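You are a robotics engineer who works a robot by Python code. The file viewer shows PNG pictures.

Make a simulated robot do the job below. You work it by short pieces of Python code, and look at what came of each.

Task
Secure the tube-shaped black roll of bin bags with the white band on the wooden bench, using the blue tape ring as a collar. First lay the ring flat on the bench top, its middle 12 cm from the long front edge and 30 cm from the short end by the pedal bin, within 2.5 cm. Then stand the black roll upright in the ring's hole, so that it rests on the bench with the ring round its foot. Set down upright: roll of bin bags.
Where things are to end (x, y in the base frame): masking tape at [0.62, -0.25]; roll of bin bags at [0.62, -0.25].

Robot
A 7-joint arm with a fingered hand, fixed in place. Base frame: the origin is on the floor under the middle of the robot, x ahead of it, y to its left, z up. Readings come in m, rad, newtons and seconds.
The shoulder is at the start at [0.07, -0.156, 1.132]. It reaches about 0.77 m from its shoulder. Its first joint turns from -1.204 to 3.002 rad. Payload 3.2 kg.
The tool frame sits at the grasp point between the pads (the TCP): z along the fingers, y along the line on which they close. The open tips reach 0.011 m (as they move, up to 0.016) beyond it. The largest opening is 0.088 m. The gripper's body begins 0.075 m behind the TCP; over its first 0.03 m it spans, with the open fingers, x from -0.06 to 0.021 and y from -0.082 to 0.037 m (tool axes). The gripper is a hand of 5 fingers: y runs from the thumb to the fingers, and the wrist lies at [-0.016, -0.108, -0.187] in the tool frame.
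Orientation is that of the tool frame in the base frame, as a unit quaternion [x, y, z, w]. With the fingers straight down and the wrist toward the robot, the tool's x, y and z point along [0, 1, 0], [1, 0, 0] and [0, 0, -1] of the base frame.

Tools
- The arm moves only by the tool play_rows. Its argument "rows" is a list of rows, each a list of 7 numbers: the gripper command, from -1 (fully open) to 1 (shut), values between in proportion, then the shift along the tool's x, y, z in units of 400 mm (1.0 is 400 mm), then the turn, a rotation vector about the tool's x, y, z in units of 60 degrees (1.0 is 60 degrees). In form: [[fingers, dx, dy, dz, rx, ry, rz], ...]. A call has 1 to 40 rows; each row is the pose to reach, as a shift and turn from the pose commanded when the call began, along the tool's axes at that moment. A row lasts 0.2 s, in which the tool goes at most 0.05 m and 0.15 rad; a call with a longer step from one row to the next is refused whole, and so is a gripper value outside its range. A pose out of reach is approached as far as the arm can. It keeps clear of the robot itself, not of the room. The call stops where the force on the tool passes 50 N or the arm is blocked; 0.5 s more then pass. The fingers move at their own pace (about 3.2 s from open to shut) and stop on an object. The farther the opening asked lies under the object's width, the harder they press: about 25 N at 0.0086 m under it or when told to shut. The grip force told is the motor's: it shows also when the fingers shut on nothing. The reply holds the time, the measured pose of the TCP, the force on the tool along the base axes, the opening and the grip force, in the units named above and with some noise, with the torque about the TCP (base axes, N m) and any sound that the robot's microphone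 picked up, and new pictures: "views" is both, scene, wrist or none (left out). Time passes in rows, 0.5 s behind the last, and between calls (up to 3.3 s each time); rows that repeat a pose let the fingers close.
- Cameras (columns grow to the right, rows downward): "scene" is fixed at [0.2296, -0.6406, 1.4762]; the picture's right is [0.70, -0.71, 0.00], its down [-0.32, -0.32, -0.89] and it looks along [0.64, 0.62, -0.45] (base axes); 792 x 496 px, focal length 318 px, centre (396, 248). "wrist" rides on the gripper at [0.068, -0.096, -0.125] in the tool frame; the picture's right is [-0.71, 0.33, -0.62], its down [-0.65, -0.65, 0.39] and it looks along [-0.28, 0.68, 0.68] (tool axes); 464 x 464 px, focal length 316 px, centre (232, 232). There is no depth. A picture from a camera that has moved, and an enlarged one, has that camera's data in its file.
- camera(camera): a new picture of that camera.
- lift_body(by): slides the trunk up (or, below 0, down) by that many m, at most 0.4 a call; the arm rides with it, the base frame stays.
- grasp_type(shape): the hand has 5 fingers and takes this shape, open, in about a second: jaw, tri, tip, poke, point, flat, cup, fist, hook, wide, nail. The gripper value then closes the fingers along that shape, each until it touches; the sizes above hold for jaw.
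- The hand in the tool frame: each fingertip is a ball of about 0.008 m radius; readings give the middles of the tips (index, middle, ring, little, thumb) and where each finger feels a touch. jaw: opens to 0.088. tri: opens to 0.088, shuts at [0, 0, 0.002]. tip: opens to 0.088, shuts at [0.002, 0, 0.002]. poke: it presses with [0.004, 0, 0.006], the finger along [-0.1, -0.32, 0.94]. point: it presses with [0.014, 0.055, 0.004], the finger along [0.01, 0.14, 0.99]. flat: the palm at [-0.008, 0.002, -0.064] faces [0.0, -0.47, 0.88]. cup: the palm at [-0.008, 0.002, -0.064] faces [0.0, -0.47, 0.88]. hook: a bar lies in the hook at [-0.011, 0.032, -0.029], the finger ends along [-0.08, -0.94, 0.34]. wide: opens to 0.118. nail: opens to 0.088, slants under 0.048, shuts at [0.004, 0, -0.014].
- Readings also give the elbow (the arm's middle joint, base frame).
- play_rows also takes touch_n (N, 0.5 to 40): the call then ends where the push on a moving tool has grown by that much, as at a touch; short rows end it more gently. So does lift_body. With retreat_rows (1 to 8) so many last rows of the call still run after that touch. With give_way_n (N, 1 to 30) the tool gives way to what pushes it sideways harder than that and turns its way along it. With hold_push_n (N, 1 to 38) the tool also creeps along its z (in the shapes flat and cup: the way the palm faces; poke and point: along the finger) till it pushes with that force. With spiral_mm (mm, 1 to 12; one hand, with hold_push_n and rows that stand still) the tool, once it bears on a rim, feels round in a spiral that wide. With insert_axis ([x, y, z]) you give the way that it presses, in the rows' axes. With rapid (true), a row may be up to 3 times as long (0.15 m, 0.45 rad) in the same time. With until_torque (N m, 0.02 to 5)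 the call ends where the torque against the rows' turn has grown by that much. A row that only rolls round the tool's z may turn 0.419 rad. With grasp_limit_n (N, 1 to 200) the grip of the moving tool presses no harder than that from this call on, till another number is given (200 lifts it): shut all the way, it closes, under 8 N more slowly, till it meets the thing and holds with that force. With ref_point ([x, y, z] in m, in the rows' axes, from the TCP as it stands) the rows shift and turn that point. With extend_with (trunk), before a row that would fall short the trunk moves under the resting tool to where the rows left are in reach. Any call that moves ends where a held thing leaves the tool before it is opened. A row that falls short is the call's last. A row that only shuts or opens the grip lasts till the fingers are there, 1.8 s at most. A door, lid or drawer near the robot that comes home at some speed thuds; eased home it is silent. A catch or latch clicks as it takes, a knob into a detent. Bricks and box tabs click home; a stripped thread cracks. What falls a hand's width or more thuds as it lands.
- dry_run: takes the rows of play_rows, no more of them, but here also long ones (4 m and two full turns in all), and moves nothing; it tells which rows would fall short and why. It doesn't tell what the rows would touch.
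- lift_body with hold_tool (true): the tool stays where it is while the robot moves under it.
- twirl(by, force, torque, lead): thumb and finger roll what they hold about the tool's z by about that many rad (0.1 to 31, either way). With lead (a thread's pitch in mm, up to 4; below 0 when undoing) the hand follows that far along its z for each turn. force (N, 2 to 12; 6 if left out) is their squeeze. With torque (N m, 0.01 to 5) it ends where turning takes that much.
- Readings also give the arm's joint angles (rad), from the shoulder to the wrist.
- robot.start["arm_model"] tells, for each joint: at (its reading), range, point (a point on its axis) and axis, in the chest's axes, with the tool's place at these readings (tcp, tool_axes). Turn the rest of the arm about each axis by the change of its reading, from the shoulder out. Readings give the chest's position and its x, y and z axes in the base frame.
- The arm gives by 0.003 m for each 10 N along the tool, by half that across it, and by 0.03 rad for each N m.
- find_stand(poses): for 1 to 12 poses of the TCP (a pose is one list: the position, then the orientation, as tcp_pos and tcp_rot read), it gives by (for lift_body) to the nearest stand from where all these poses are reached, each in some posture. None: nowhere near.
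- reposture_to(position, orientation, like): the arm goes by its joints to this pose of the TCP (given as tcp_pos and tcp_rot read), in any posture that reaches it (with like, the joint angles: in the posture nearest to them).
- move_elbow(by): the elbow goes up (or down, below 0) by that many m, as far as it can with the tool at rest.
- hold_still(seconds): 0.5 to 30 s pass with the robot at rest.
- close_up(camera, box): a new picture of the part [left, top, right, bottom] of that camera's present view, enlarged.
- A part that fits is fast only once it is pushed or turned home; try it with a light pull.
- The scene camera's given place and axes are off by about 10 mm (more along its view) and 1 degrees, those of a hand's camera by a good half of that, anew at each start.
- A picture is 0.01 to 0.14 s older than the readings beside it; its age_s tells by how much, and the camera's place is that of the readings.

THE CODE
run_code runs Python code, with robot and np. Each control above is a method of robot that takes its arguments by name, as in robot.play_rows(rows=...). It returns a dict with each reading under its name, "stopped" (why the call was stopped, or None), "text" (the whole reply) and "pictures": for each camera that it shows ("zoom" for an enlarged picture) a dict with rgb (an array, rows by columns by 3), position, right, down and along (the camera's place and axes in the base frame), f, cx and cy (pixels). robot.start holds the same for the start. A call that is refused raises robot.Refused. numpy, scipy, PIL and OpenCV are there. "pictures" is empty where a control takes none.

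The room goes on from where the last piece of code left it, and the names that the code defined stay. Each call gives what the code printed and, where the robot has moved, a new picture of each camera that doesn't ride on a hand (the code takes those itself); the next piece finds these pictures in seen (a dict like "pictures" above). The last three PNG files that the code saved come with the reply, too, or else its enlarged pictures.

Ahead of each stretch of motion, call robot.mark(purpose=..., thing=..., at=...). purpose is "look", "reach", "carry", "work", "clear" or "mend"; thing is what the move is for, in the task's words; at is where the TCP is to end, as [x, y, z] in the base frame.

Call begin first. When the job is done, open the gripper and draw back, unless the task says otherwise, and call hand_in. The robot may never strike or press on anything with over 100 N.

Request:
begin()

```text
The code runs in /workdir/runs/start0.
time_s: 0.0
tcp_pos: [0.3668, 0.1426, 1.178]
tcp_rot: [0.707, 0.707, 0.0, 0.0]
force: [-0.4, -1.0, -0.9]
wrist_torque: [-0.01, 0.01, 0.0]
opening: 0.0879
grip_force: 0.1
shape: jaw
fingertips: [[0.0093, 0.05, -0.0011], [-0.0094, 0.052, 0.0029], [-0.0286, 0.051, -0.0017], [-0.046, 0.047, -0.0195], [-0.0006, -0.0535, 0.0016]]
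joint angles: [2.557, 0.178, 1.487, 1.679, 1.902, 1.515, -1.663]
elbow: [0.2119, -0.1708, 1.3375]
trunk travel left (down, up): [-0.757, 0.083]
chest position: [0.0011, -0.0004, 1.1312]
chest axes: [[1.0, 0.0, -0.0004], [0.0, 1.0, 0.0003], [0.0004, -0.0003, 1.0]]
at 0 s; pictures: scene
```

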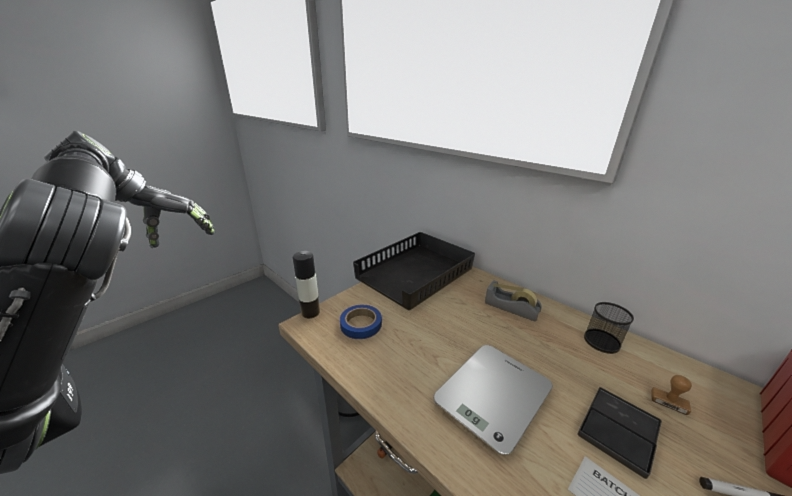

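```python
print(robot.start.keys())
print(robot.start['text'])
print(robot.start['arm_model'])
p=robot.start['pictures']['scene']
print({k:v for k,v in p.items() if k!='rgb'})
from PIL import Image
r=robot.close_up(camera='scene',box=[270,235,402,355])
z=r['pictures']['zoom']; print({k:v for k,v in z.items() if k!='rgb'}, z['rgb'].shape)
Image.fromarray(z['rgb']).save('z1.png')
r=robot.camera(camera='wrist')
w=r['pictures']['wrist']; print({k:v for k,v in w.items() if k!='rgb'})
Image.fromarray(w['rgb']).resize((928,928)).save('w.png')
Image.fromarray(p['rgb']).resize((1584,992),Image.LANCZOS).save('s.png')
```

```text
dict_keys(['stopped', 'text', 'time_s', 'tcp_pos', 'tcp_rot', 'force', 'wrist_torque', 'opening', 'grip_force', 'shape', 'fingertips', 'joint angles', 'elbow', 'trunk travel left (down, up)', 'chest position', 'chest axes', 'pictures', 'arm_model'])
time_s: 0.0
tcp_pos: [0.3668, 0.1426, 1.178]
tcp_rot: [0.707, 0.707, 0.0, 0.0]
force: [-0.4, -1.0, -0.9]
wrist_torque: [-0.01, 0.01, 0.0]
opening: 0.0879
grip_force: 0.1
shape: jaw
fingertips: [[0.0093, 0.05, -0.0011], [-0.0094, 0.052, 0.0029], [-0.0286, 0.051, -0.0017], [-0.046, 0.047, -0.0195], [-0.0006, -0.0535, 0.0016]]
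joint angles: [2.557, 0.178, 1.487, 1.679, 1.902, 1.515, -1.663]
elbow: [0.2119, -0.1708, 1.3375]
trunk travel left (down, up): [-0.757, 0.083]
chest position: [0.0011, -0.0004, 1.1312]
chest axes: [[1.0, 0.0, -0.0004], [0.0, 1.0, 0.0003], [0.0004, -0.0003, 1.0]]
{'at': [2.55708, 0.1775, 1.48632, 1.6797, 1.90189, 1.51442, -1.66312], 'range': [[-1.15192, 2.96706], [-0.40143, 2.56563], [-2.56563, 2.56563], [0.03491, 2.51327], [-2.86234, 2.86234], [-2.00713, 2.00713], [-3.00197, 3.00197]], 'point': [[0.0696, -0.0897, 0.0003], [0.0696, -0.1553, 0.0003], [0.1101, -0.1685, 0.0615], [0.2092, -0.1715, 0.2072], [0.2353, -0.0772, 0.2314], [0.2574, 0.1273, 0.2335], [0.2905, 0.1272, 0.1896]], 'axis': [[0.0, -1.0, 0.0003], [0.8342, -0.0002, -0.5515], [0.5428, -0.1762, 0.8212], [-0.823, 0.0833, 0.5619], [0.1075, 0.9942, 0.01], [-0.795, 0.092, -0.5995], [0.6021, -0.0003, -0.7984]], 'slides': [False, False, False, False, False, False, False], 'tcp': [0.3652, 0.1434, 0.0467], 'tool_axes': [[0.0, 1.0, -0.0004], [1.0, 0.0, 0.0003], [0.0003, -0.0004, -1.0]]}
{'position': array([ 0.2296, -0.6406,  1.4762]), 'right': array([ 0.7001, -0.714 ,  0.    ]), 'down': array([-0.3244, -0.3181, -0.8908]), 'along': array([ 0.6361,  0.6237, -0.4544]), 'f': 317.8, 'cx': 396.0, 'cy': 248.0, 'age_s': 0.026}
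{'position': array([ 0.2296, -0.6406,  1.4762]), 'right': array([ 0.7001, -0.714 ,  0.    ]), 'down': array([-0.3244, -0.3181, -0.8908]), 'along': array([ 0.6361,  0.6237, -0.4544]), 'f': 1313.7, 'cx': 644.0, 'cy': 53.7, 'age_s': 0.026} (496, 792, 3)
{'position': array([0.2695, 0.2089, 1.3037]), 'right': array([ 0.3309, -0.7076,  0.6244]), 'down': array([-0.6536, -0.6491, -0.3892]), 'along': array([ 0.6806, -0.2793, -0.6772]), 'f': 316.4, 'cx': 232.0, 'cy': 232.0, 'age_s': 0.033}
at 0 s; pictures: z1.png, w.png, s.png
```

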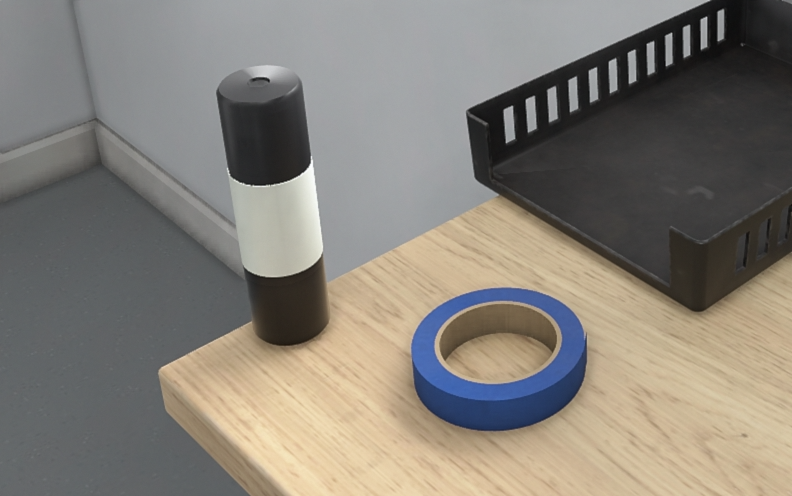

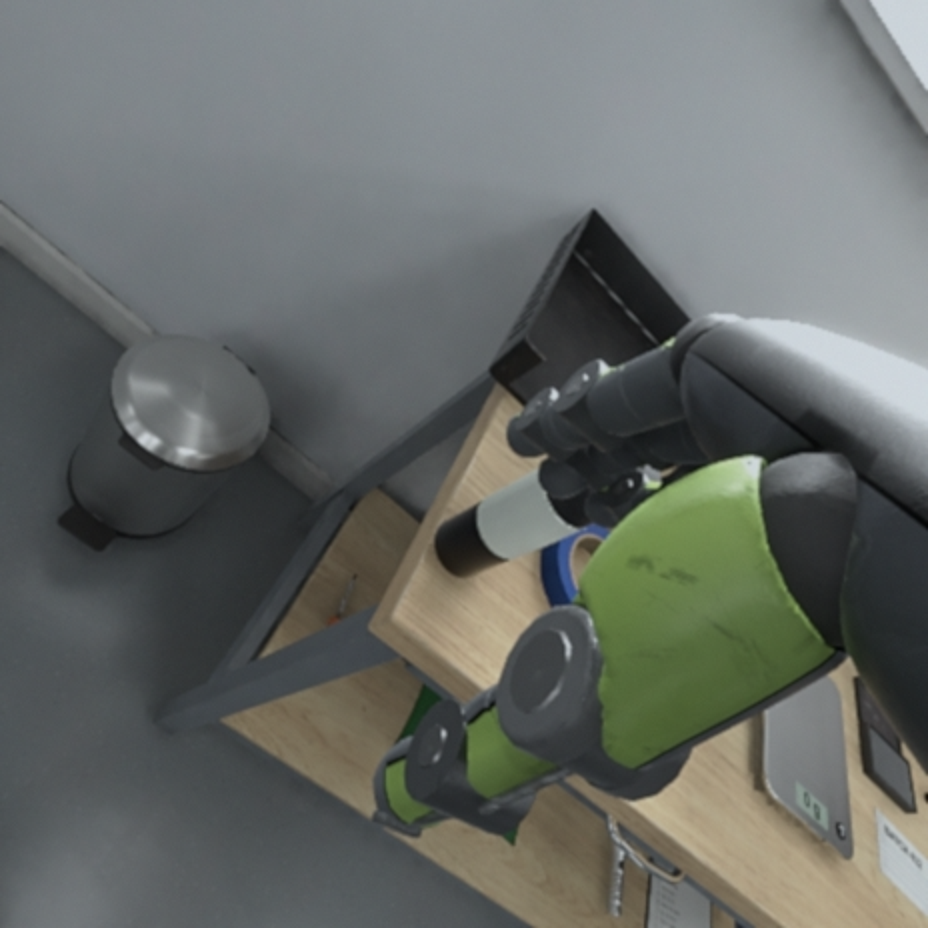

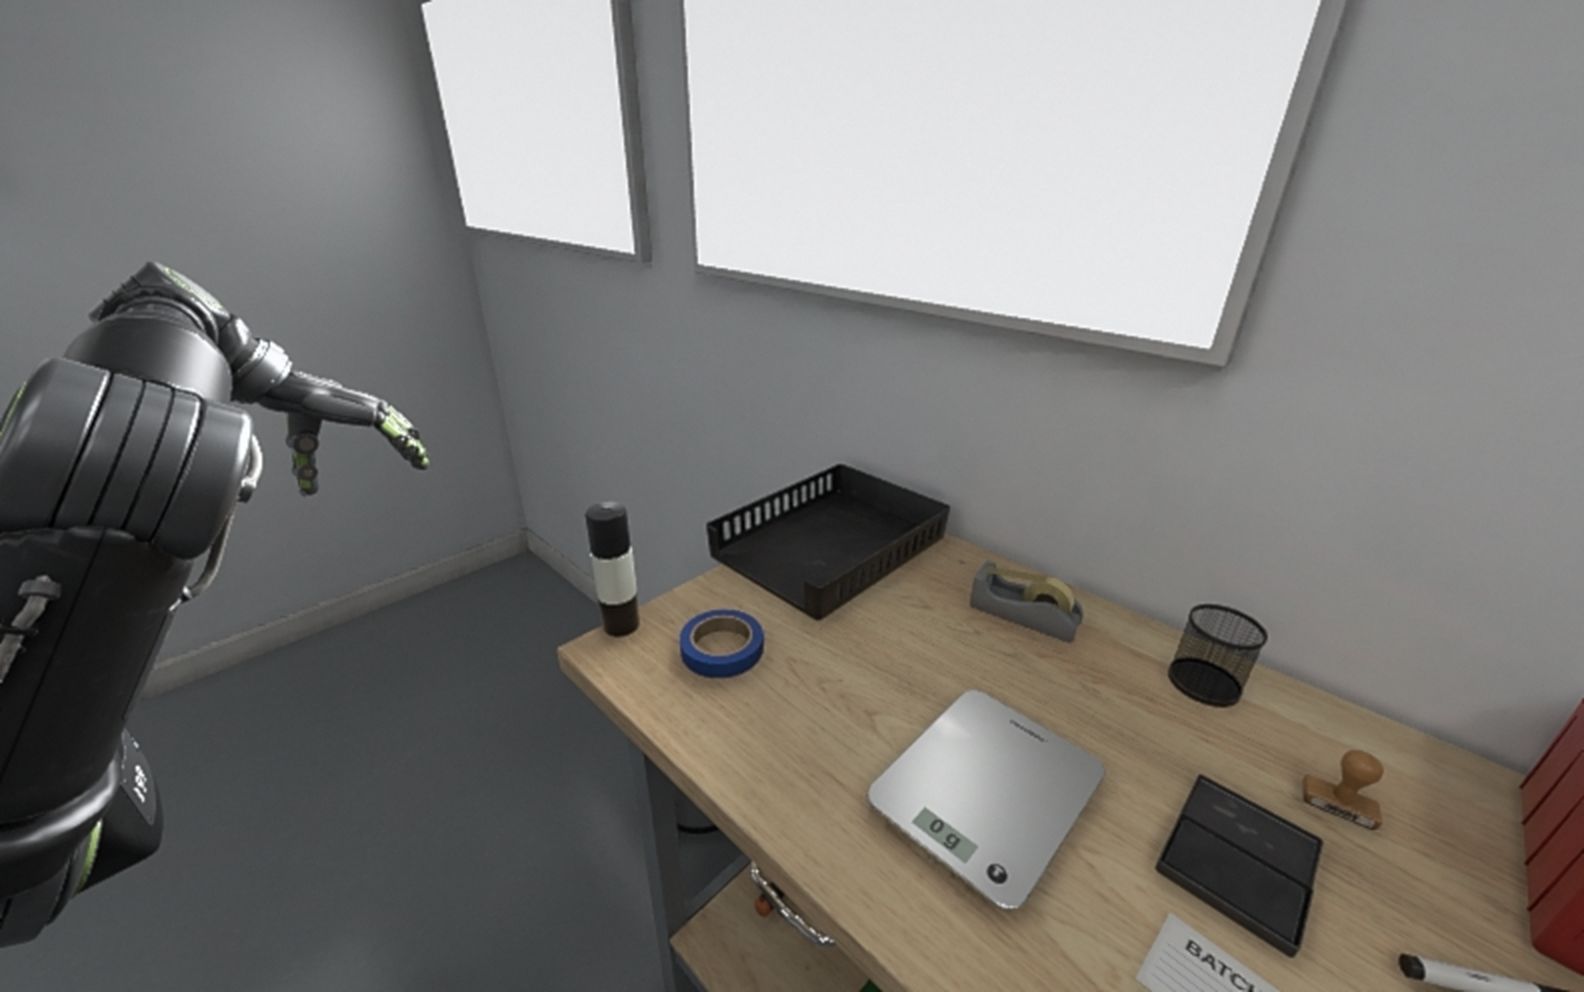

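```python
S0=p; Z1=z; W0=w
def ray(c,u,v):
    d=c['along']+c['right']*(u-c['cx'])/c['f']+c['down']*(v-c['cy'])/c['f']
    return np.array(c['position']),d/np.linalg.norm(d)
def onz(c,u,v,h):
    o,d=ray(c,u,v); return o+d*(h-o[2])/d[2]
def proj(c,P):
    q=np.array(P)-c['position']; 
    return np.stack([c['cx']+c['f']*(q@c['right'])/(q@c['along']), c['cy']+c['f']*(q@c['down'])/(q@c['along'])],-1)
def tri(*rs):
    A=np.zeros((3,3));b=np.zeros(3)
    for o,d in rs:
        M=np.eye(3)-np.outer(d,d);A+=M;b+=M@o
    P=np.linalg.solve(A,b)
    return P,[np.linalg.norm(np.cross(P-o,d)) for o,d in rs]
r=robot.close_up(camera='wrist',box=[170,200,320,350])
WZ=r['pictures']['zoom']; print({k:v for k,v in WZ.items() if k!='rgb'}, WZ['rgb'].shape)
Image.fromarray(WZ['rgb']).resize((928,928),Image.LANCZOS).save('wz.png')
r=robot.close_up(camera='scene',box=[270,290,600,496])
Z2=r['pictures']['zoom']; print({k:v for k,v in Z2.items() if k!='rgb'})
Image.fromarray(Z2['rgb']).resize((1584,992),Image.LANCZOS).save('z2.png')
r=robot.close_up(camera='scene',box=[100,160,260,260])
Z3=r['pictures']['zoom']; print({k:v for k,v in Z3.items() if k!='rgb'})
Image.fromarray(Z3['rgb']).resize((1584,992),Image.LANCZOS).save('z3.png')
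print(tri(ray(Z1,160,371),ray(W0,388/2,624/2)))
```

```text
{'position': array([0.2695, 0.2089, 1.3037]), 'right': array([ 0.3309, -0.7076,  0.6244]), 'down': array([-0.6536, -0.6491, -0.3892]), 'along': array([ 0.6806, -0.2793, -0.6772]), 'f': 978.6, 'cx': 191.8, 'cy': 99.0, 'age_s': 0.033} (464, 464, 3)
{'position': array([ 0.2296, -0.6406,  1.4762]), 'right': array([ 0.7001, -0.714 ,  0.    ]), 'down': array([-0.3244, -0.3181, -0.8908]), 'along': array([ 0.6361,  0.6237, -0.4544]), 'f': 762.8, 'cx': 302.4, 'cy': -99.2, 'age_s': 0.026}
{'position': array([ 0.2296, -0.6406,  1.4762]), 'right': array([ 0.7001, -0.714 ,  0.    ]), 'down': array([-0.3244, -0.3181, -0.8908]), 'along': array([ 0.6361,  0.6237, -0.4544]), 'f': 1573.3, 'cx': 1465.2, 'cy': 436.1, 'age_s': 0.026}
(array([0.48547922, 0.04407754, 0.91164655]), [np.float64(0.002826490619662201), np.float64(0.002826490619662186)])
at 0 s; pictures: wz.png, z2.png, z3.png
```

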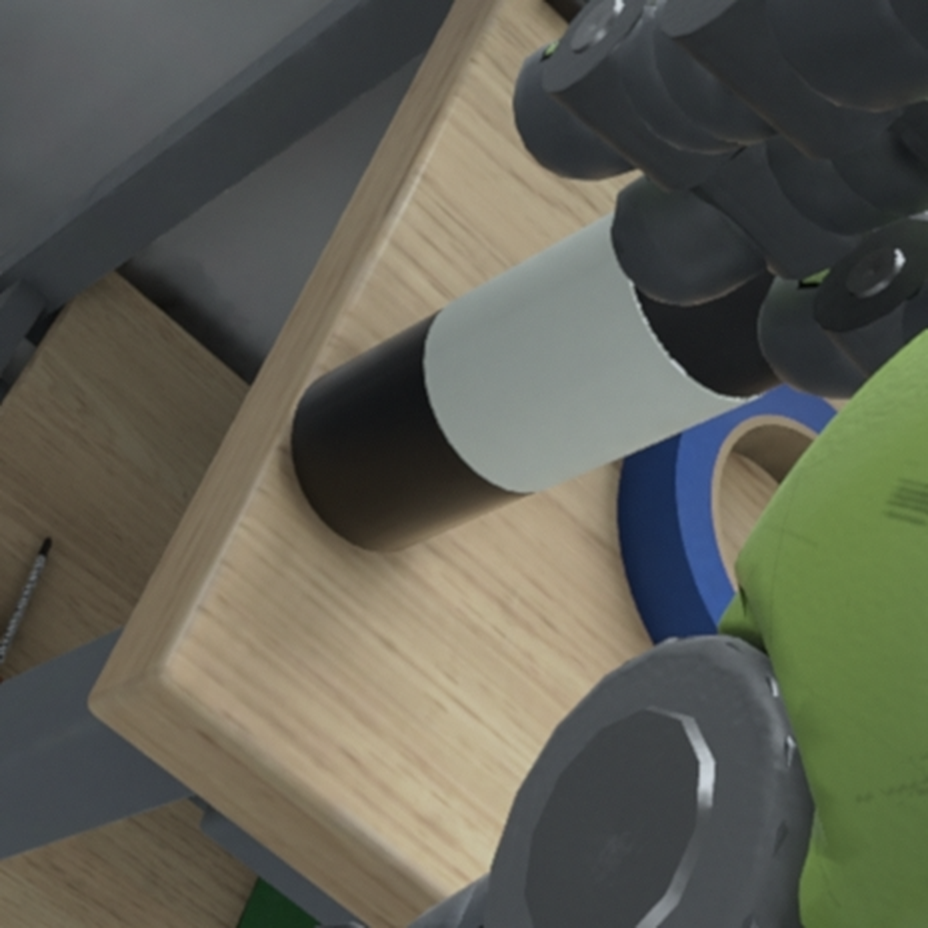

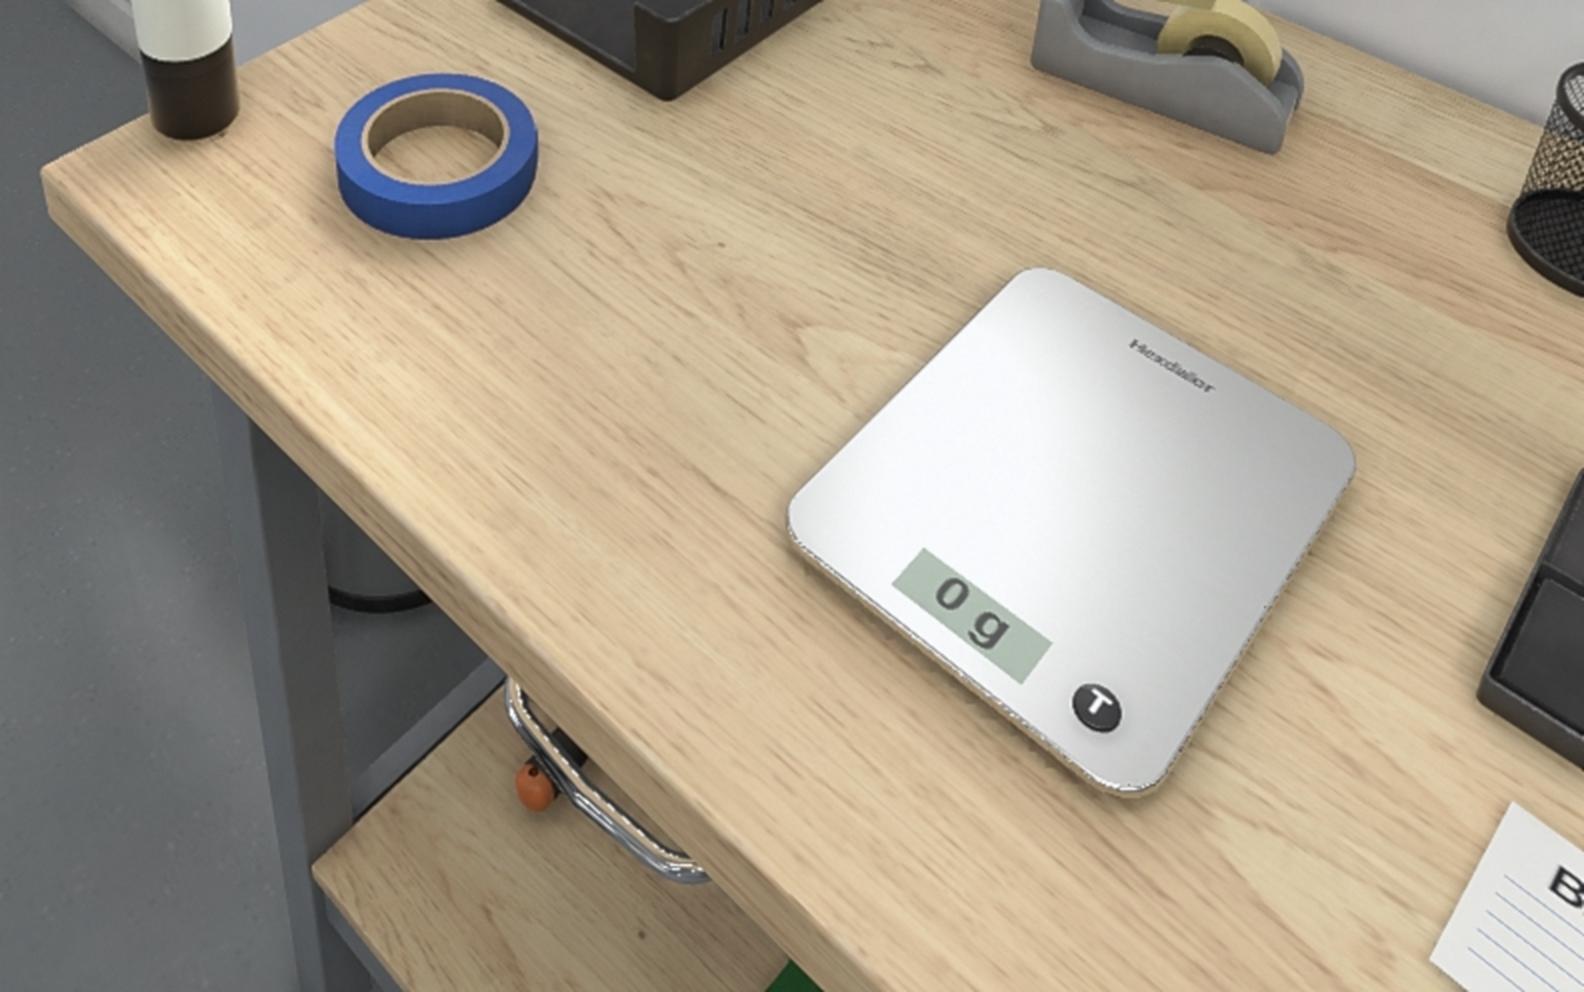

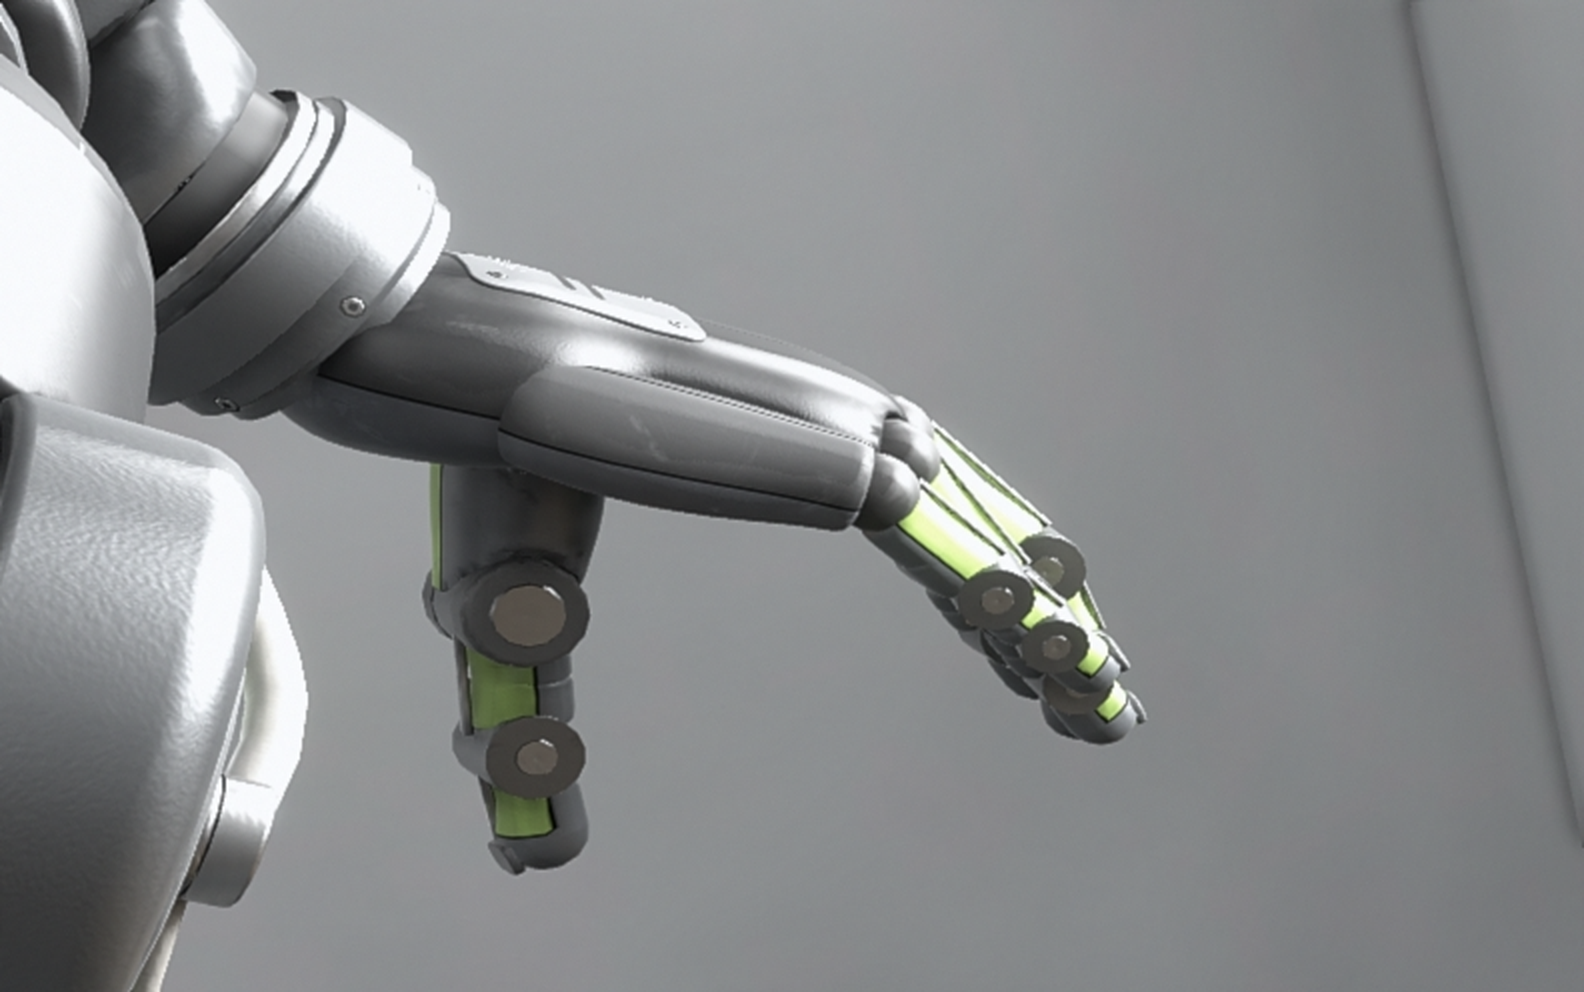

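```python
def zoom(cam,box,name,s=2):
    r=robot.close_up(camera=cam,box=box); z=r['pictures']['zoom']
    im=Image.fromarray(z['rgb']); im.resize((im.width*s,im.height*s),Image.LANCZOS).save(name); return z
WZ2=zoom('wrist',[364,330,464,430],'wz2.png')
WZ3=zoom('wrist',[235,95,355,215],'wz3.png')
Z4=zoom('scene',[270,275,402,357],'z4.png')
from scipy.spatial.transform import Rotation as Rot
st=robot.start
R0=Rot.from_quat(st['tcp_rot']).as_matrix()
tips=np.array(st['tcp_pos'])+np.array(st['fingertips'])@R0.T
print(proj(Z3,tips)*2); print(proj(W0,tips)*2); print(proj(WZ,tips)*2)
```

```text
[[1102.27703395  669.68211077]
 [1143.83676411  705.032246  ]
 [1164.06636062  711.77256626]
 [1153.16603932  666.51864509]
 [ 607.62761197  830.24012041]]
[[499.57449845 429.97875994]
 [532.36544773 468.8415216 ]
 [580.13115383 502.7068127 ]
 [655.2616774  526.53578531]
 [381.06483969 766.26339008]]
[[ 493.62909035   92.77501415]
 [ 595.0488848   212.9744407 ]
 [ 742.78440941  317.71708885]
 [ 975.15713497  391.41820324]
 [ 127.08815463 1132.87659143]]
at 0 s; pictures: wz2.png, wz3.png, z4.png
```

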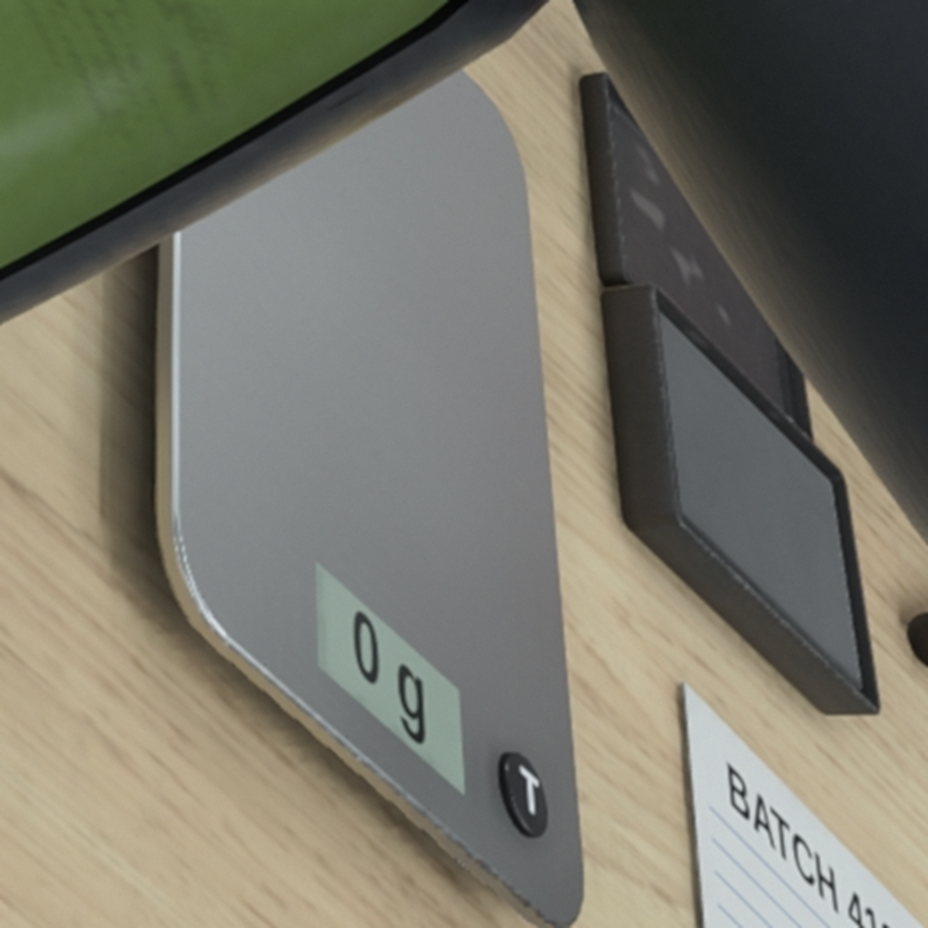

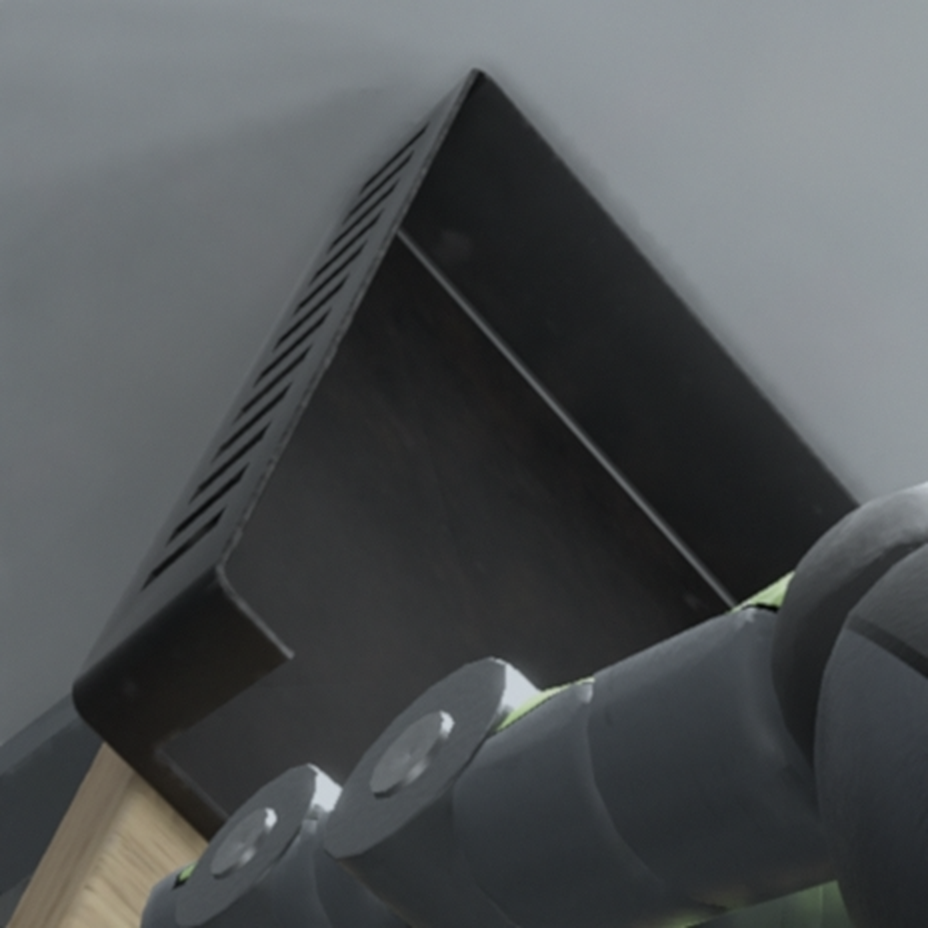

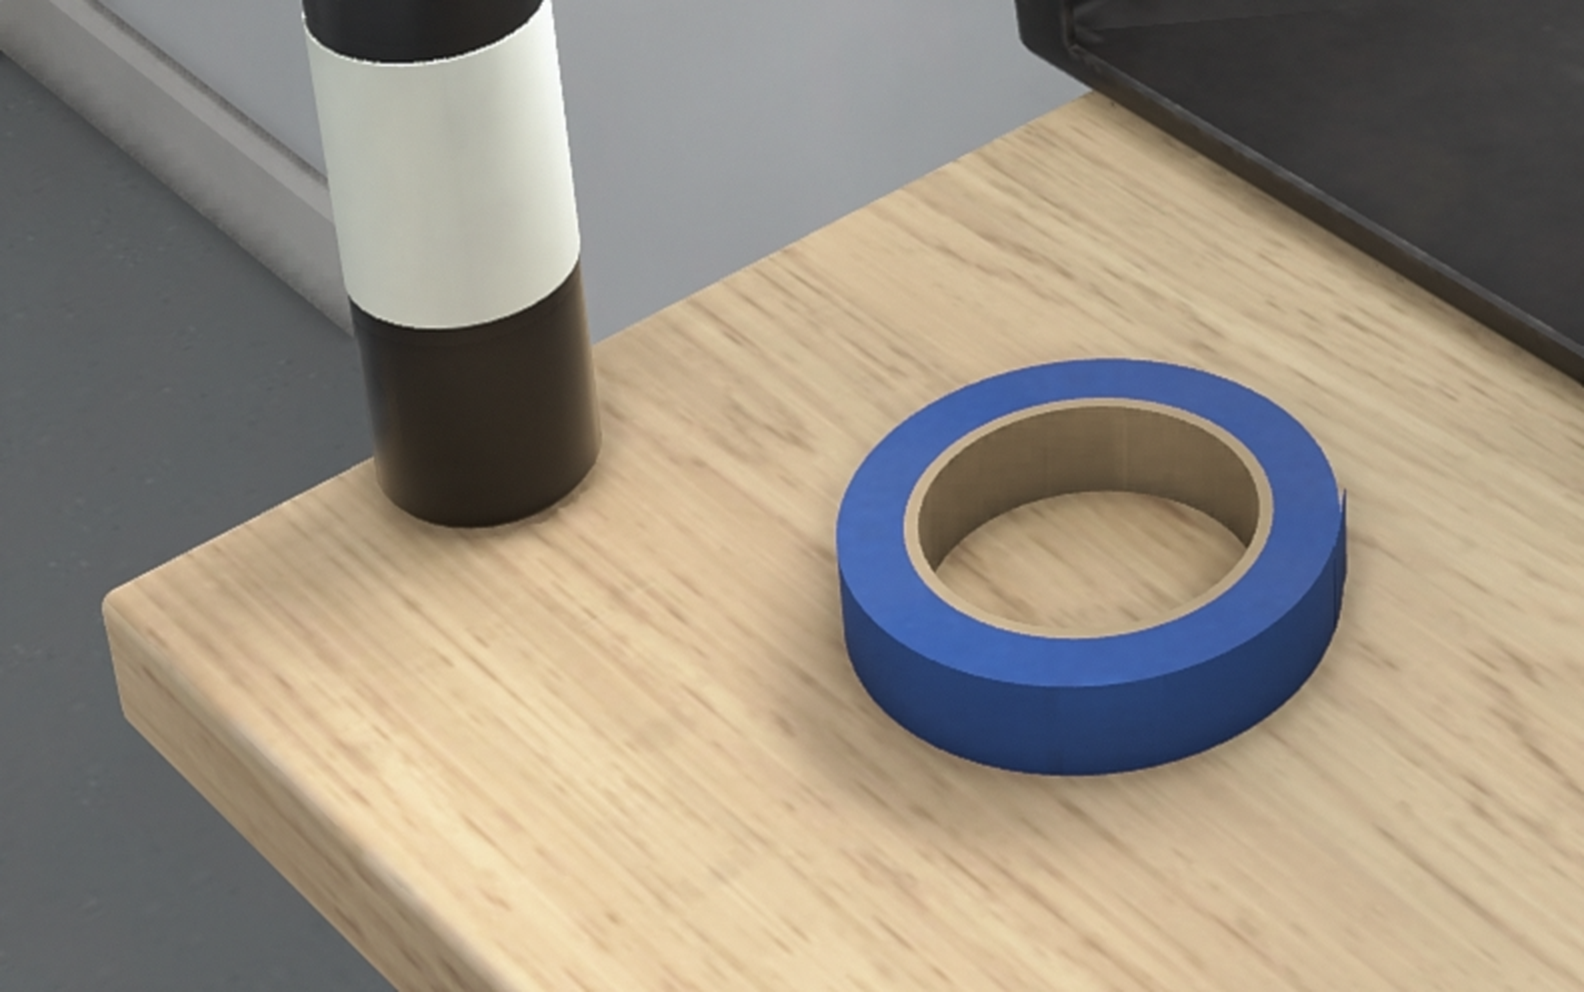

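```python
from scipy.optimize import least_squares
for c in (S0,Z1,Z2,Z3,Z4): c['kind']='s'
for c in (W0,WZ,WZ2,WZ3): c['kind']='w'; c['R']=R0
def cor(c,x):
    d=dict(c)
    if c['kind']=='s': dp=x[0:3]; dR=Rot.from_rotvec(x[3:6]).as_matrix()
    else: dp=c['R']@x[6:9]; dR=Rot.from_rotvec(c['R']@x[9:12]).as_matrix()
    d['position']=c['position']+dp
    for k in('right','down','along'): d[k]=dR@c[k]
    return d
# (cam,u,v) in 2x px
known=[(Z3,548,830,tips[4]),(Z3,1098,710,tips[2]),(Z3,1088,660,tips[3]),(WZ,578,113,tips[0]),(WZ,682,238,tips[1]),(WZ,826,330,tips[2]),(W0,412,785,tips[4])]
lm={'cb':[(Z4,124,718),(WZ,88,708)],
 'd1':[(Z2,922,547),(WZ2,316,562)],'d2':[(Z2,1053,644),(WZ2,460,690)],'d3':[(Z2,1025,684),(WZ2,465,795)],'d4':[(Z2,891,583),(WZ2,319,666)],
 'paper':[(Z2,1513,801),(WZ2,684,683)],
 'tr1':[(S0,840,464),(WZ3,477,69)],'tr2':[(Z1,467*2,110*2),(WZ3,218,568)],'tr3':[(Z1,486*2,122*2),(WZ3,292,657)],
 'ink':[(Z2,1479,700),(WZ2,627,525)], 'shelf':[(Z2,313,868),(W0,221,719)]}
names=list(lm)
L0=np.array([tri(*[ray(c,u/2,v/2) for c,u,v in lm[n]])[0] for n in names])
print(dict(zip(names,L0.round(3).tolist())))
front=[(Z4,112,607),(Z4,500,975),(Z2,560,655),(Z2,890,970),(WZ,165,680),(WZ,440,895)]
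end=[(Z4,200,546),(Z4,700,292),(Z4,1080,97),(WZ,170,660),(WZ,400,215),(WZ,490,20)]
ring_to=[(Z4,836,535),(Z4,1110,358),(Z4,1060,686),(Z4,1340,510),(Z4,900,642),(Z4,1250,637),(Z4,930,408),(Z4,1270,404),(WZ,676,500),(WZ,695,580),(WZ,810,396)]
ring_bo=[(Z4,1075,775),(Z4,900,718),(Z4,1250,724),(WZ,617,510),(WZ,636,600)]
ring_ti=[(Z4,918,525),(Z4,1105,406),(Z4,1259,510),(WZ,720,500),(WZ,770,424)]
ring_bi=[(Z4,1105,490),(Z4,980,524),(Z4,1220,524)]
roll_b=[(Z4,475,527),(Z4,400,503),(Z4,565,496),(WZ,293,440),(WZ,320,518),(WZ,375,549)]
roll_w1=[(Z4,440,329),(Z4,370,312),(Z4,540,299),(WZ,424,360),(WZ,450,440),(WZ,515,490)]
roll_w2=[(Z4,400,64),(Z4,330,47),(Z4,500,40),(WZ,650,330),(WZ,700,385)]
roll_s=[(Z4,330,195),(Z4,568,150),(Z4,365,390),(Z4,592,350),(Z1,220*2,120*2),(Z1,307*2,120*2),(WZ,520,264),(WZ,620,457),(WZ,370,349),(WZ,460,520)]
roll_top=[(Z1,259.5*2,80*2)]
def res(x):
    r=list(x[0:3]/0.008)+list(x[3:6]/0.012)+list(x[6:9]/0.005)+list(x[9:12]/0.007)
    H,xf,ye,yaw, rx,ry,Ro,Ri,rh, bx,by,br,h1,h2,bh=x[12:27]; L=x[27:].reshape(-1,3)
    cache={}
    def C(c):
        if id(c) not in cache: cache[id(c)]=cor(c,x)
        return cache[id(c)]
    def pd(c,u,v,P):
        o,d=ray(C(c),u/2,v/2); return np.cross(P-o,d)
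    for c,u,v,P in known: r+=list(pd(c,u,v,P)/0.002)
    for n,P in zip(names,L):
        for c,u,v in lm[n]: r+=list(pd(c,u,v,P)/(0.004 if n=='shelf' else 0.0012))
    r.append((L[names.index('paper')][2]-H-0.0005)/0.001)
    nx=np.array([np.cos(yaw),np.sin(yaw)]); ny=np.array([-np.sin(yaw),np.cos(yaw)])
    for c,u,v in front: r.append((onz(C(c),u/2,v/2,H-0.001)[:2]-[xf,ye])@nx/0.002)
    for c,u,v in end: r.append((onz(C(c),u/2,v/2,H-0.001)[:2]-[xf,ye])@ny/0.002)
    for obs,cx,cy,R,h in [(ring_to,rx,ry,Ro,rh),(ring_bo,rx,ry,Ro,0),(ring_ti,rx,ry,Ri,rh),(ring_bi,rx,ry,Ri,0),(roll_b,bx,by,br-0.001,0.002),(roll_w1,bx,by,br,h1),(roll_w2,bx,by,br,h2)]:
        for c,u,v in obs: r.append((np.linalg.norm(onz(C(c),u/2,v/2,H+h)[:2]-[cx,cy])-R)/0.001)
    for c,u,v in roll_s:
        o,d=ray(C(c),u/2,v/2); d2=d[:2]/np.linalg.norm(d[:2]); q=np.array([bx,by])-o[:2]
        r.append((abs(q[0]*d2[1]-q[1]*d2[0])-br)/0.001)
    for c,u,v in roll_top: r+=list(pd(c,u,v,np.array([bx,by,H+bh]))/0.001)
    r+=extra(x)
    return np.array(r)
x0=np.r_[np.zeros(12),0.9,0.5,0.05,0, 0.61,-0.08,0.05,0.035,0.024, 0.56,0.02,0.025,0.05,0.12,0.18,L0.ravel()]
np.set_printoptions(precision=4,suppress=True,linewidth=150)
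lab='H,xf,ye,yaw,rx,ry,Ro,Ri,rh,bx,by,br,h1,h2,bh'.split(',')
def fit():
    s=least_squares(res,x0); sd=np.sqrt(np.diag(np.linalg.inv(s.jac.T@s.jac)))
    print('cost',s.cost,len(s.fun),'max',np.abs(s.fun).max(), np.abs(s.fun).argmax()); print(s.x[:12])
    print({l:(round(a,4),round(b,4)) for l,a,b in zip(lab,s.x[12:27].tolist(),sd[12:27].tolist())}); return s.x
extra=lambda x:[]
X=fit()
extra=lambda x:[(x[13]+0.12*np.cos(x[15])+0.3*np.sin(x[15])-0.621)/0.003,(x[14]+0.12*np.sin(x[15])-0.3*np.cos(x[15])+0.251)/0.003]
X=fit()
print(dict(zip(names,X[27:].reshape(-1,3).round(3).tolist())))
c=cor(Z2,X)
print([onz(c,u/2,v/2,X[12]+0.018) for u,v in [(790,515),(1035,267),(1355,460),(1140,790)]])
print(onz(c,668/2,99/2,X[12]))
```

```text
{'cb': [0.486, 0.044, 0.881], 'd1': [0.616, -0.444, 0.936], 'd2': [0.616, -0.503, 0.936], 'd3': [0.594, -0.504, 0.936], 'd4': [0.594, -0.445, 0.936], 'paper': [0.687, -0.645, 0.922], 'tr1': [1.094, 0.077, 0.98], 'tr2': [0.769, 0.078, 0.98], 'tr3': [0.765, 0.05, 0.981], 'ink': [0.719, -0.624, 0.921], 'shelf': [0.539, -0.046, 0.287]}
cost 391.2494050181613 166 max 12.469107954045453 146
[ 0.0094  0.0381 -0.0109 -0.0126 -0.0097 -0.0046  0.001   0.0062  0.0072  0.004   0.0126 -0.0042]
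{'H': (0.9149, 0.0028), 'xf': (0.4919, 0.0019), 'ye': (0.0521, 0.0019), 'yaw': (0.009, 0.0063), 'rx': (0.6408, 0.0029), 'ry': (-0.0993, 0.0027), 'Ro': (0.0526, 0.0005), 'Ri': (0.0362, 0.0005), 'rh': (0.0236, 0.0005), 'bx': (0.5739, 0.0021), 'by': (0.0331, 0.0018), 'br': (0.0246, 0.0003), 'h1': (0.0252, 0.0007), 'h2': (0.0958, 0.0011), 'bh': (0.1791, 0.0021)}
cost 393.3898576086582 168 max 12.466030935592201 146
[ 0.0101  0.0336 -0.0084 -0.014  -0.0103 -0.0029  0.0007  0.006   0.0073  0.003   0.0118 -0.0062]
{'H': (0.9134, 0.0027), 'xf': (0.4935, 0.0017), 'ye': (0.0508, 0.0016), 'yaw': (0.0118, 0.0056), 'rx': (0.6435, 0.0025), 'ry': (-0.1007, 0.0024), 'Ro': (0.0529, 0.0005), 'Ri': (0.0364, 0.0005), 'rh': (0.0238, 0.0005), 'bx': (0.5758, 0.0019), 'by': (0.0323, 0.0015), 'br': (0.0248, 0.0003), 'h1': (0.0253, 0.0007), 'h2': (0.0962, 0.001), 'bh': (0.1802, 0.002)}
{'cb': [0.494, 0.053, 0.877], 'd1': [0.623, -0.422, 0.932], 'd2': [0.623, -0.48, 0.931], 'd3': [0.601, -0.481, 0.931], 'd4': [0.6, -0.423, 0.932], 'paper': [0.696, -0.622, 0.914], 'tr1': [1.095, 0.088, 0.975], 'tr2': [0.773, 0.087, 0.975], 'tr3': [0.768, 0.06, 0.977], 'ink': [0.727, -0.601, 0.915], 'shelf': [0.553, -0.032, 0.275]}
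[array([ 0.5968, -0.3763,  0.9314]), array([ 0.7908, -0.3748,  0.9314]), array([ 0.7873, -0.5289,  0.9314]), array([ 0.5963, -0.5283,  0.9314])]
[ 0.777  -0.1475  0.9134]
at 0 s; pictures: none, as the robot has not moved
```

```python
x0=X.copy(); x0[:12]=0; x0[24]=0.065; x0[25]=0.135
extra=lambda x:[]
X=fit()
extra=lambda x:[(x[13]+0.12*np.cos(x[15])+0.3*np.sin(x[15])-0.62)/0.003,(x[14]+0.12*np.sin(x[15])-0.3*np.cos(x[15])+0.25)/0.003]
X=fit()
print(res(X).round(1))
print(dict(zip(names,X[27:].reshape(-1,3).round(3).tolist())))
c=cor(Z2,X)
print([onz(c,u/2,v/2,X[12]+0.018) for u,v in [(790,515),(1035,267),(1355,460),(1140,790)]])
print(onz(c,668/2,99/2,X[12]))
```

```text
cost 13.020740774809749 166 max 1.409505061809542 122
[ 0.0036 -0.0029  0.0044 -0.0087 -0.0048 -0.0073  0.0038  0.0016  0.007  -0.0002  0.0093 -0.0017]
{'H': (0.9011, 0.0029), 'xf': (0.4983, 0.0019), 'ye': (0.0473, 0.0019), 'yaw': (0.0058, 0.0062), 'rx': (0.6548, 0.003), 'ry': (-0.1121, 0.0028), 'Ro': (0.0554, 0.0005), 'Ri': (0.0379, 0.0005), 'rh': (0.0243, 0.0005), 'bx': (0.586, 0.0022), 'by': (0.025, 0.0018), 'br': (0.0259, 0.0003), 'h1': (0.059, 0.0008), 'h2': (0.1293, 0.0013), 'bh': (0.1901, 0.0021)}
cost 13.165760495569124 168 max 1.4081264635431439 122
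[ 0.0043 -0.002   0.0039 -0.0084 -0.0049 -0.0065  0.0038  0.0015  0.007  -0.0003  0.0096 -0.0025]
{'H': (0.9014, 0.0028), 'xf': (0.4982, 0.0017), 'ye': (0.0479, 0.0016), 'yaw': (0.0064, 0.0054), 'rx': (0.6547, 0.0025), 'ry': (-0.1114, 0.0024), 'Ro': (0.0554, 0.0005), 'Ri': (0.0379, 0.0005), 'rh': (0.0242, 0.0005), 'bx': (0.5859, 0.0019), 'by': (0.0255, 0.0016), 'br': (0.0258, 0.0003), 'h1': (0.0589, 0.0008), 'h2': (0.1291, 0.0013), 'bh': (0.1899, 0.002)}
[ 0.5 -0.3  0.5 -0.7 -0.4 -0.5  0.8  0.3  1.4 -0.   1.4 -0.4 -0.4 -0.3 -0.7  0.3  0.1  0.5  0.8 -0.1  0.2 -0.2  0.2 -0.3 -0.3  0.2 -0.5  0.1 -0.1
  0.2  0.4  0.2 -0.  -0.   0.1  0.  -0.  -0.1  0.  -0.1  0.3  0.  -0.1 -0.2  0.2 -0.1  0.4  0.  -0.2 -0.2  0.3  0.  -0.3 -0.   0.1  0.2 -0.2  0.
 -0.1 -0.   0.   0.  -0.   0.1 -0.   0.1 -0.2 -0.1 -0.  -0.1  0.1  0.  -0.  -0.1  0.  -0.2  0.2  0.1 -0.  -0.3  0.1  0.4 -0.4 -0.2  0.1  0.6 -0.2
 -0.   0.1 -0.  -0.  -0.   0.1  0.  -0.4 -0.2  0.   0.4 -0.1  0.2  0.2  0.   0.7  0.1 -0.3 -0.6  0.4 -0.3 -0.5  0.8 -0.8  0.   0.2  1.1  0.2  0.6
  0.2  0.1 -0.5 -0.4  0.4 -0.2 -1.4  0.6 -0.9 -0.2  0.7 -0.5 -0.2  0.4 -0.  -0.8  0.7  0.   0.4 -0.5  0.4 -0.6 -0.3 -0.4  0.4 -0.1  0.4  0.1 -0.4
  0.2 -0.4  0.1  0.6 -0.3  0.1 -0.4 -0.3  0.9 -0.   0.  -0.2  0.4  0.   0.2  0.6  0.  -1.  -0.1 -0.2 -0.5  0.  -0.4]
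{'cb': [0.498, 0.049, 0.865], 'd1': [0.631, -0.448, 0.919], 'd2': [0.632, -0.508, 0.919], 'd3': [0.609, -0.509, 0.919], 'd4': [0.608, -0.448, 0.919], 'paper': [0.707, -0.656, 0.902], 'tr1': [1.126, 0.082, 0.965], 'tr2': [0.789, 0.083, 0.965], 'tr3': [0.785, 0.054, 0.967], 'ink': [0.739, -0.635, 0.902], 'shelf': [0.557, -0.04, 0.244]}
[array([ 0.6046, -0.3999,  0.9194]), array([ 0.8061, -0.3996,  0.9194]), array([ 0.8009, -0.5603,  0.9194]), array([ 0.6029, -0.5587,  0.9194])]
[ 0.7931 -0.162   0.9014]
at 0 s; pictures: none, as the robot has not moved
```

```python
from scipy.spatial.transform import Slerp
RD=Rot.from_matrix(np.array([[0,1,0],[1,0,0],[0,0,-1.]]).T)
def ori(yaw,tilt=0):  # tilt>0: fingers lean forward (along tool y)
    return Rot.from_euler('z',yaw,degrees=True)*RD*Rot.from_euler('x',-tilt,degrees=True)
def gv(o): return float(np.clip(1-2*o/0.088,-1,1))
cmdP=np.array(st['tcp_pos']); cmdR=Rot.from_quat(st['tcp_rot'])
def mkrows(path,P0=None,Q0=None):
    P0=cmdP if P0 is None else P0; Q0=cmdR if Q0 is None else Q0
    return [[float(g)]+(Q0.inv().apply(P-P0)/0.4).tolist()+((Q0.inv()*Q).as_rotvec()/(np.pi/3)).tolist() for P,Q,g in path]
from math import comb
def bez(ctrl,Qa,Qb,ga,gb,n):
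    ctrl=np.array(ctrl,float); k=len(ctrl)-1; t=np.linspace(0,1,400)
    B=sum(comb(k,i)*((1-t)**(k-i)*t**i)[:,None]*ctrl[i] for i in range(k+1))
    s=np.r_[0,np.cumsum(np.linalg.norm(np.diff(B,axis=0),axis=1))]; s/=s[-1]
    sl=Slerp([0,1],Rot.concatenate([Qa,Qb])); out=[]
    for i in range(1,n+1):
        u=i/n; e=min(1,u*u*(3-2*u))
        out.append((np.array([np.interp(e,s,B[:,j]) for j in range(3)]),sl(e),ga+(gb-ga)*e))
    return out
H=X[12]; ring=X[16:18].copy(); roll=X[21:23].copy()
for yaw,tilt in [(15,0),(25,0),(35,0),(25,8),(35,8)]:
    Q=ori(yaw,tilt); d=np.array([np.cos(np.radians(yaw)),np.sin(np.radians(yaw))])
    G=np.r_[ring+0.0467*d,H+0.016]
    path=bez([cmdP,[0.50,-0.08,1.19],[G[0],G[1]-0.02,1.16],G+[0,0,0.055]],cmdR,Q,-1,gv(0.048),18)+[(G,Q,0)]
    print(yaw,tilt,Q.apply([0,0,1]),robot.dry_run(rows=mkrows(path))['text'])
    print(robot.find_stand(poses=[G.tolist()+Q.as_quat().tolist(),(G+[-0.035,-0.139,0]).tolist()+Q.as_quat().tolist(),[*roll,1.06]+Q.as_quat().tolist(),[*roll,1.13]+Q.as_quat().tolist(),[0.62,-0.25,1.13]+Q.as_quat().tolist()])['text'])
```

```text
15 0 [ 0.  0. -1.] every row is in reach
fingertips at the last pose, as now bent (base frame): [[0.745, -0.077, 0.919], [0.751, -0.095, 0.915], [0.755, -0.113, 0.919], [0.756, -0.131, 0.938], [0.647, -0.113, 0.916]]
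by: None
25 0 [ 0.  0. -1.] would fall short: row 13, 14, 15, 16, 17, 18, 19 (row 13: joint 7 at its end (1 is at the shoulder); short by 0.017 m and 0.017 rad; another posture of the arm reaches the last pose; with extend_with the robot looks for a place from which the rows are in reach)
fingertips at the last pose, as now bent (base frame): [[0.737, -0.062, 0.919], [0.747, -0.078, 0.915], [0.754, -0.095, 0.919], [0.758, -0.113, 0.938], [0.648, -0.114, 0.916]]
by: None
35 0 [ 0.  0. -1.] would fall short: row 12, 13, 14, 15, 16, 17, 18, 19 (row 12: joint 7 at its end (1 is at the shoulder); short by 0.021 m and 0.035 rad; another posture of the arm reaches the last pose; with extend_with the robot looks for a place from which the rows are in reach)
fingertips at the last pose, as now bent (base frame): [[0.728, -0.048, 0.919], [0.74, -0.063, 0.915], [0.75, -0.078, 0.919], [0.757, -0.095, 0.938], [0.648, -0.115, 0.916]]
by: None
25 8 [ 0.1261  0.0588 -0.9903] would fall short: row 14, 15, 16, 17, 18, 19 (row 14: joint 7 at its end (1 is at the shoulder); short by 0.014 m and 0.017 rad; another posture of the arm reaches the last pose; with extend_with the robot looks for a place from which the rows are in reach)
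fingertips at the last pose, as now bent (base frame): [[0.737, -0.062, 0.926], [0.747, -0.078, 0.922], [0.753, -0.095, 0.926], [0.755, -0.114, 0.944], [0.649, -0.113, 0.908]]
by: 0.0
35 8 [ 0.114   0.0798 -0.9903] would fall short: row 12, 13, 14, 15, 16, 17, 18, 19 (row 12: joint 7 at its end (1 is at the shoulder); short by 0.009 m and 0.017 rad; another posture of the arm reaches the last pose; with extend_with the robot looks for a place from which the rows are in reach)
fingertips at the last pose, as now bent (base frame): [[0.727, -0.049, 0.926], [0.74, -0.063, 0.922], [0.749, -0.078, 0.926], [0.754, -0.097, 0.944], [0.649, -0.114, 0.908]]
by: 0.0
at 0 s; pictures: scene
```

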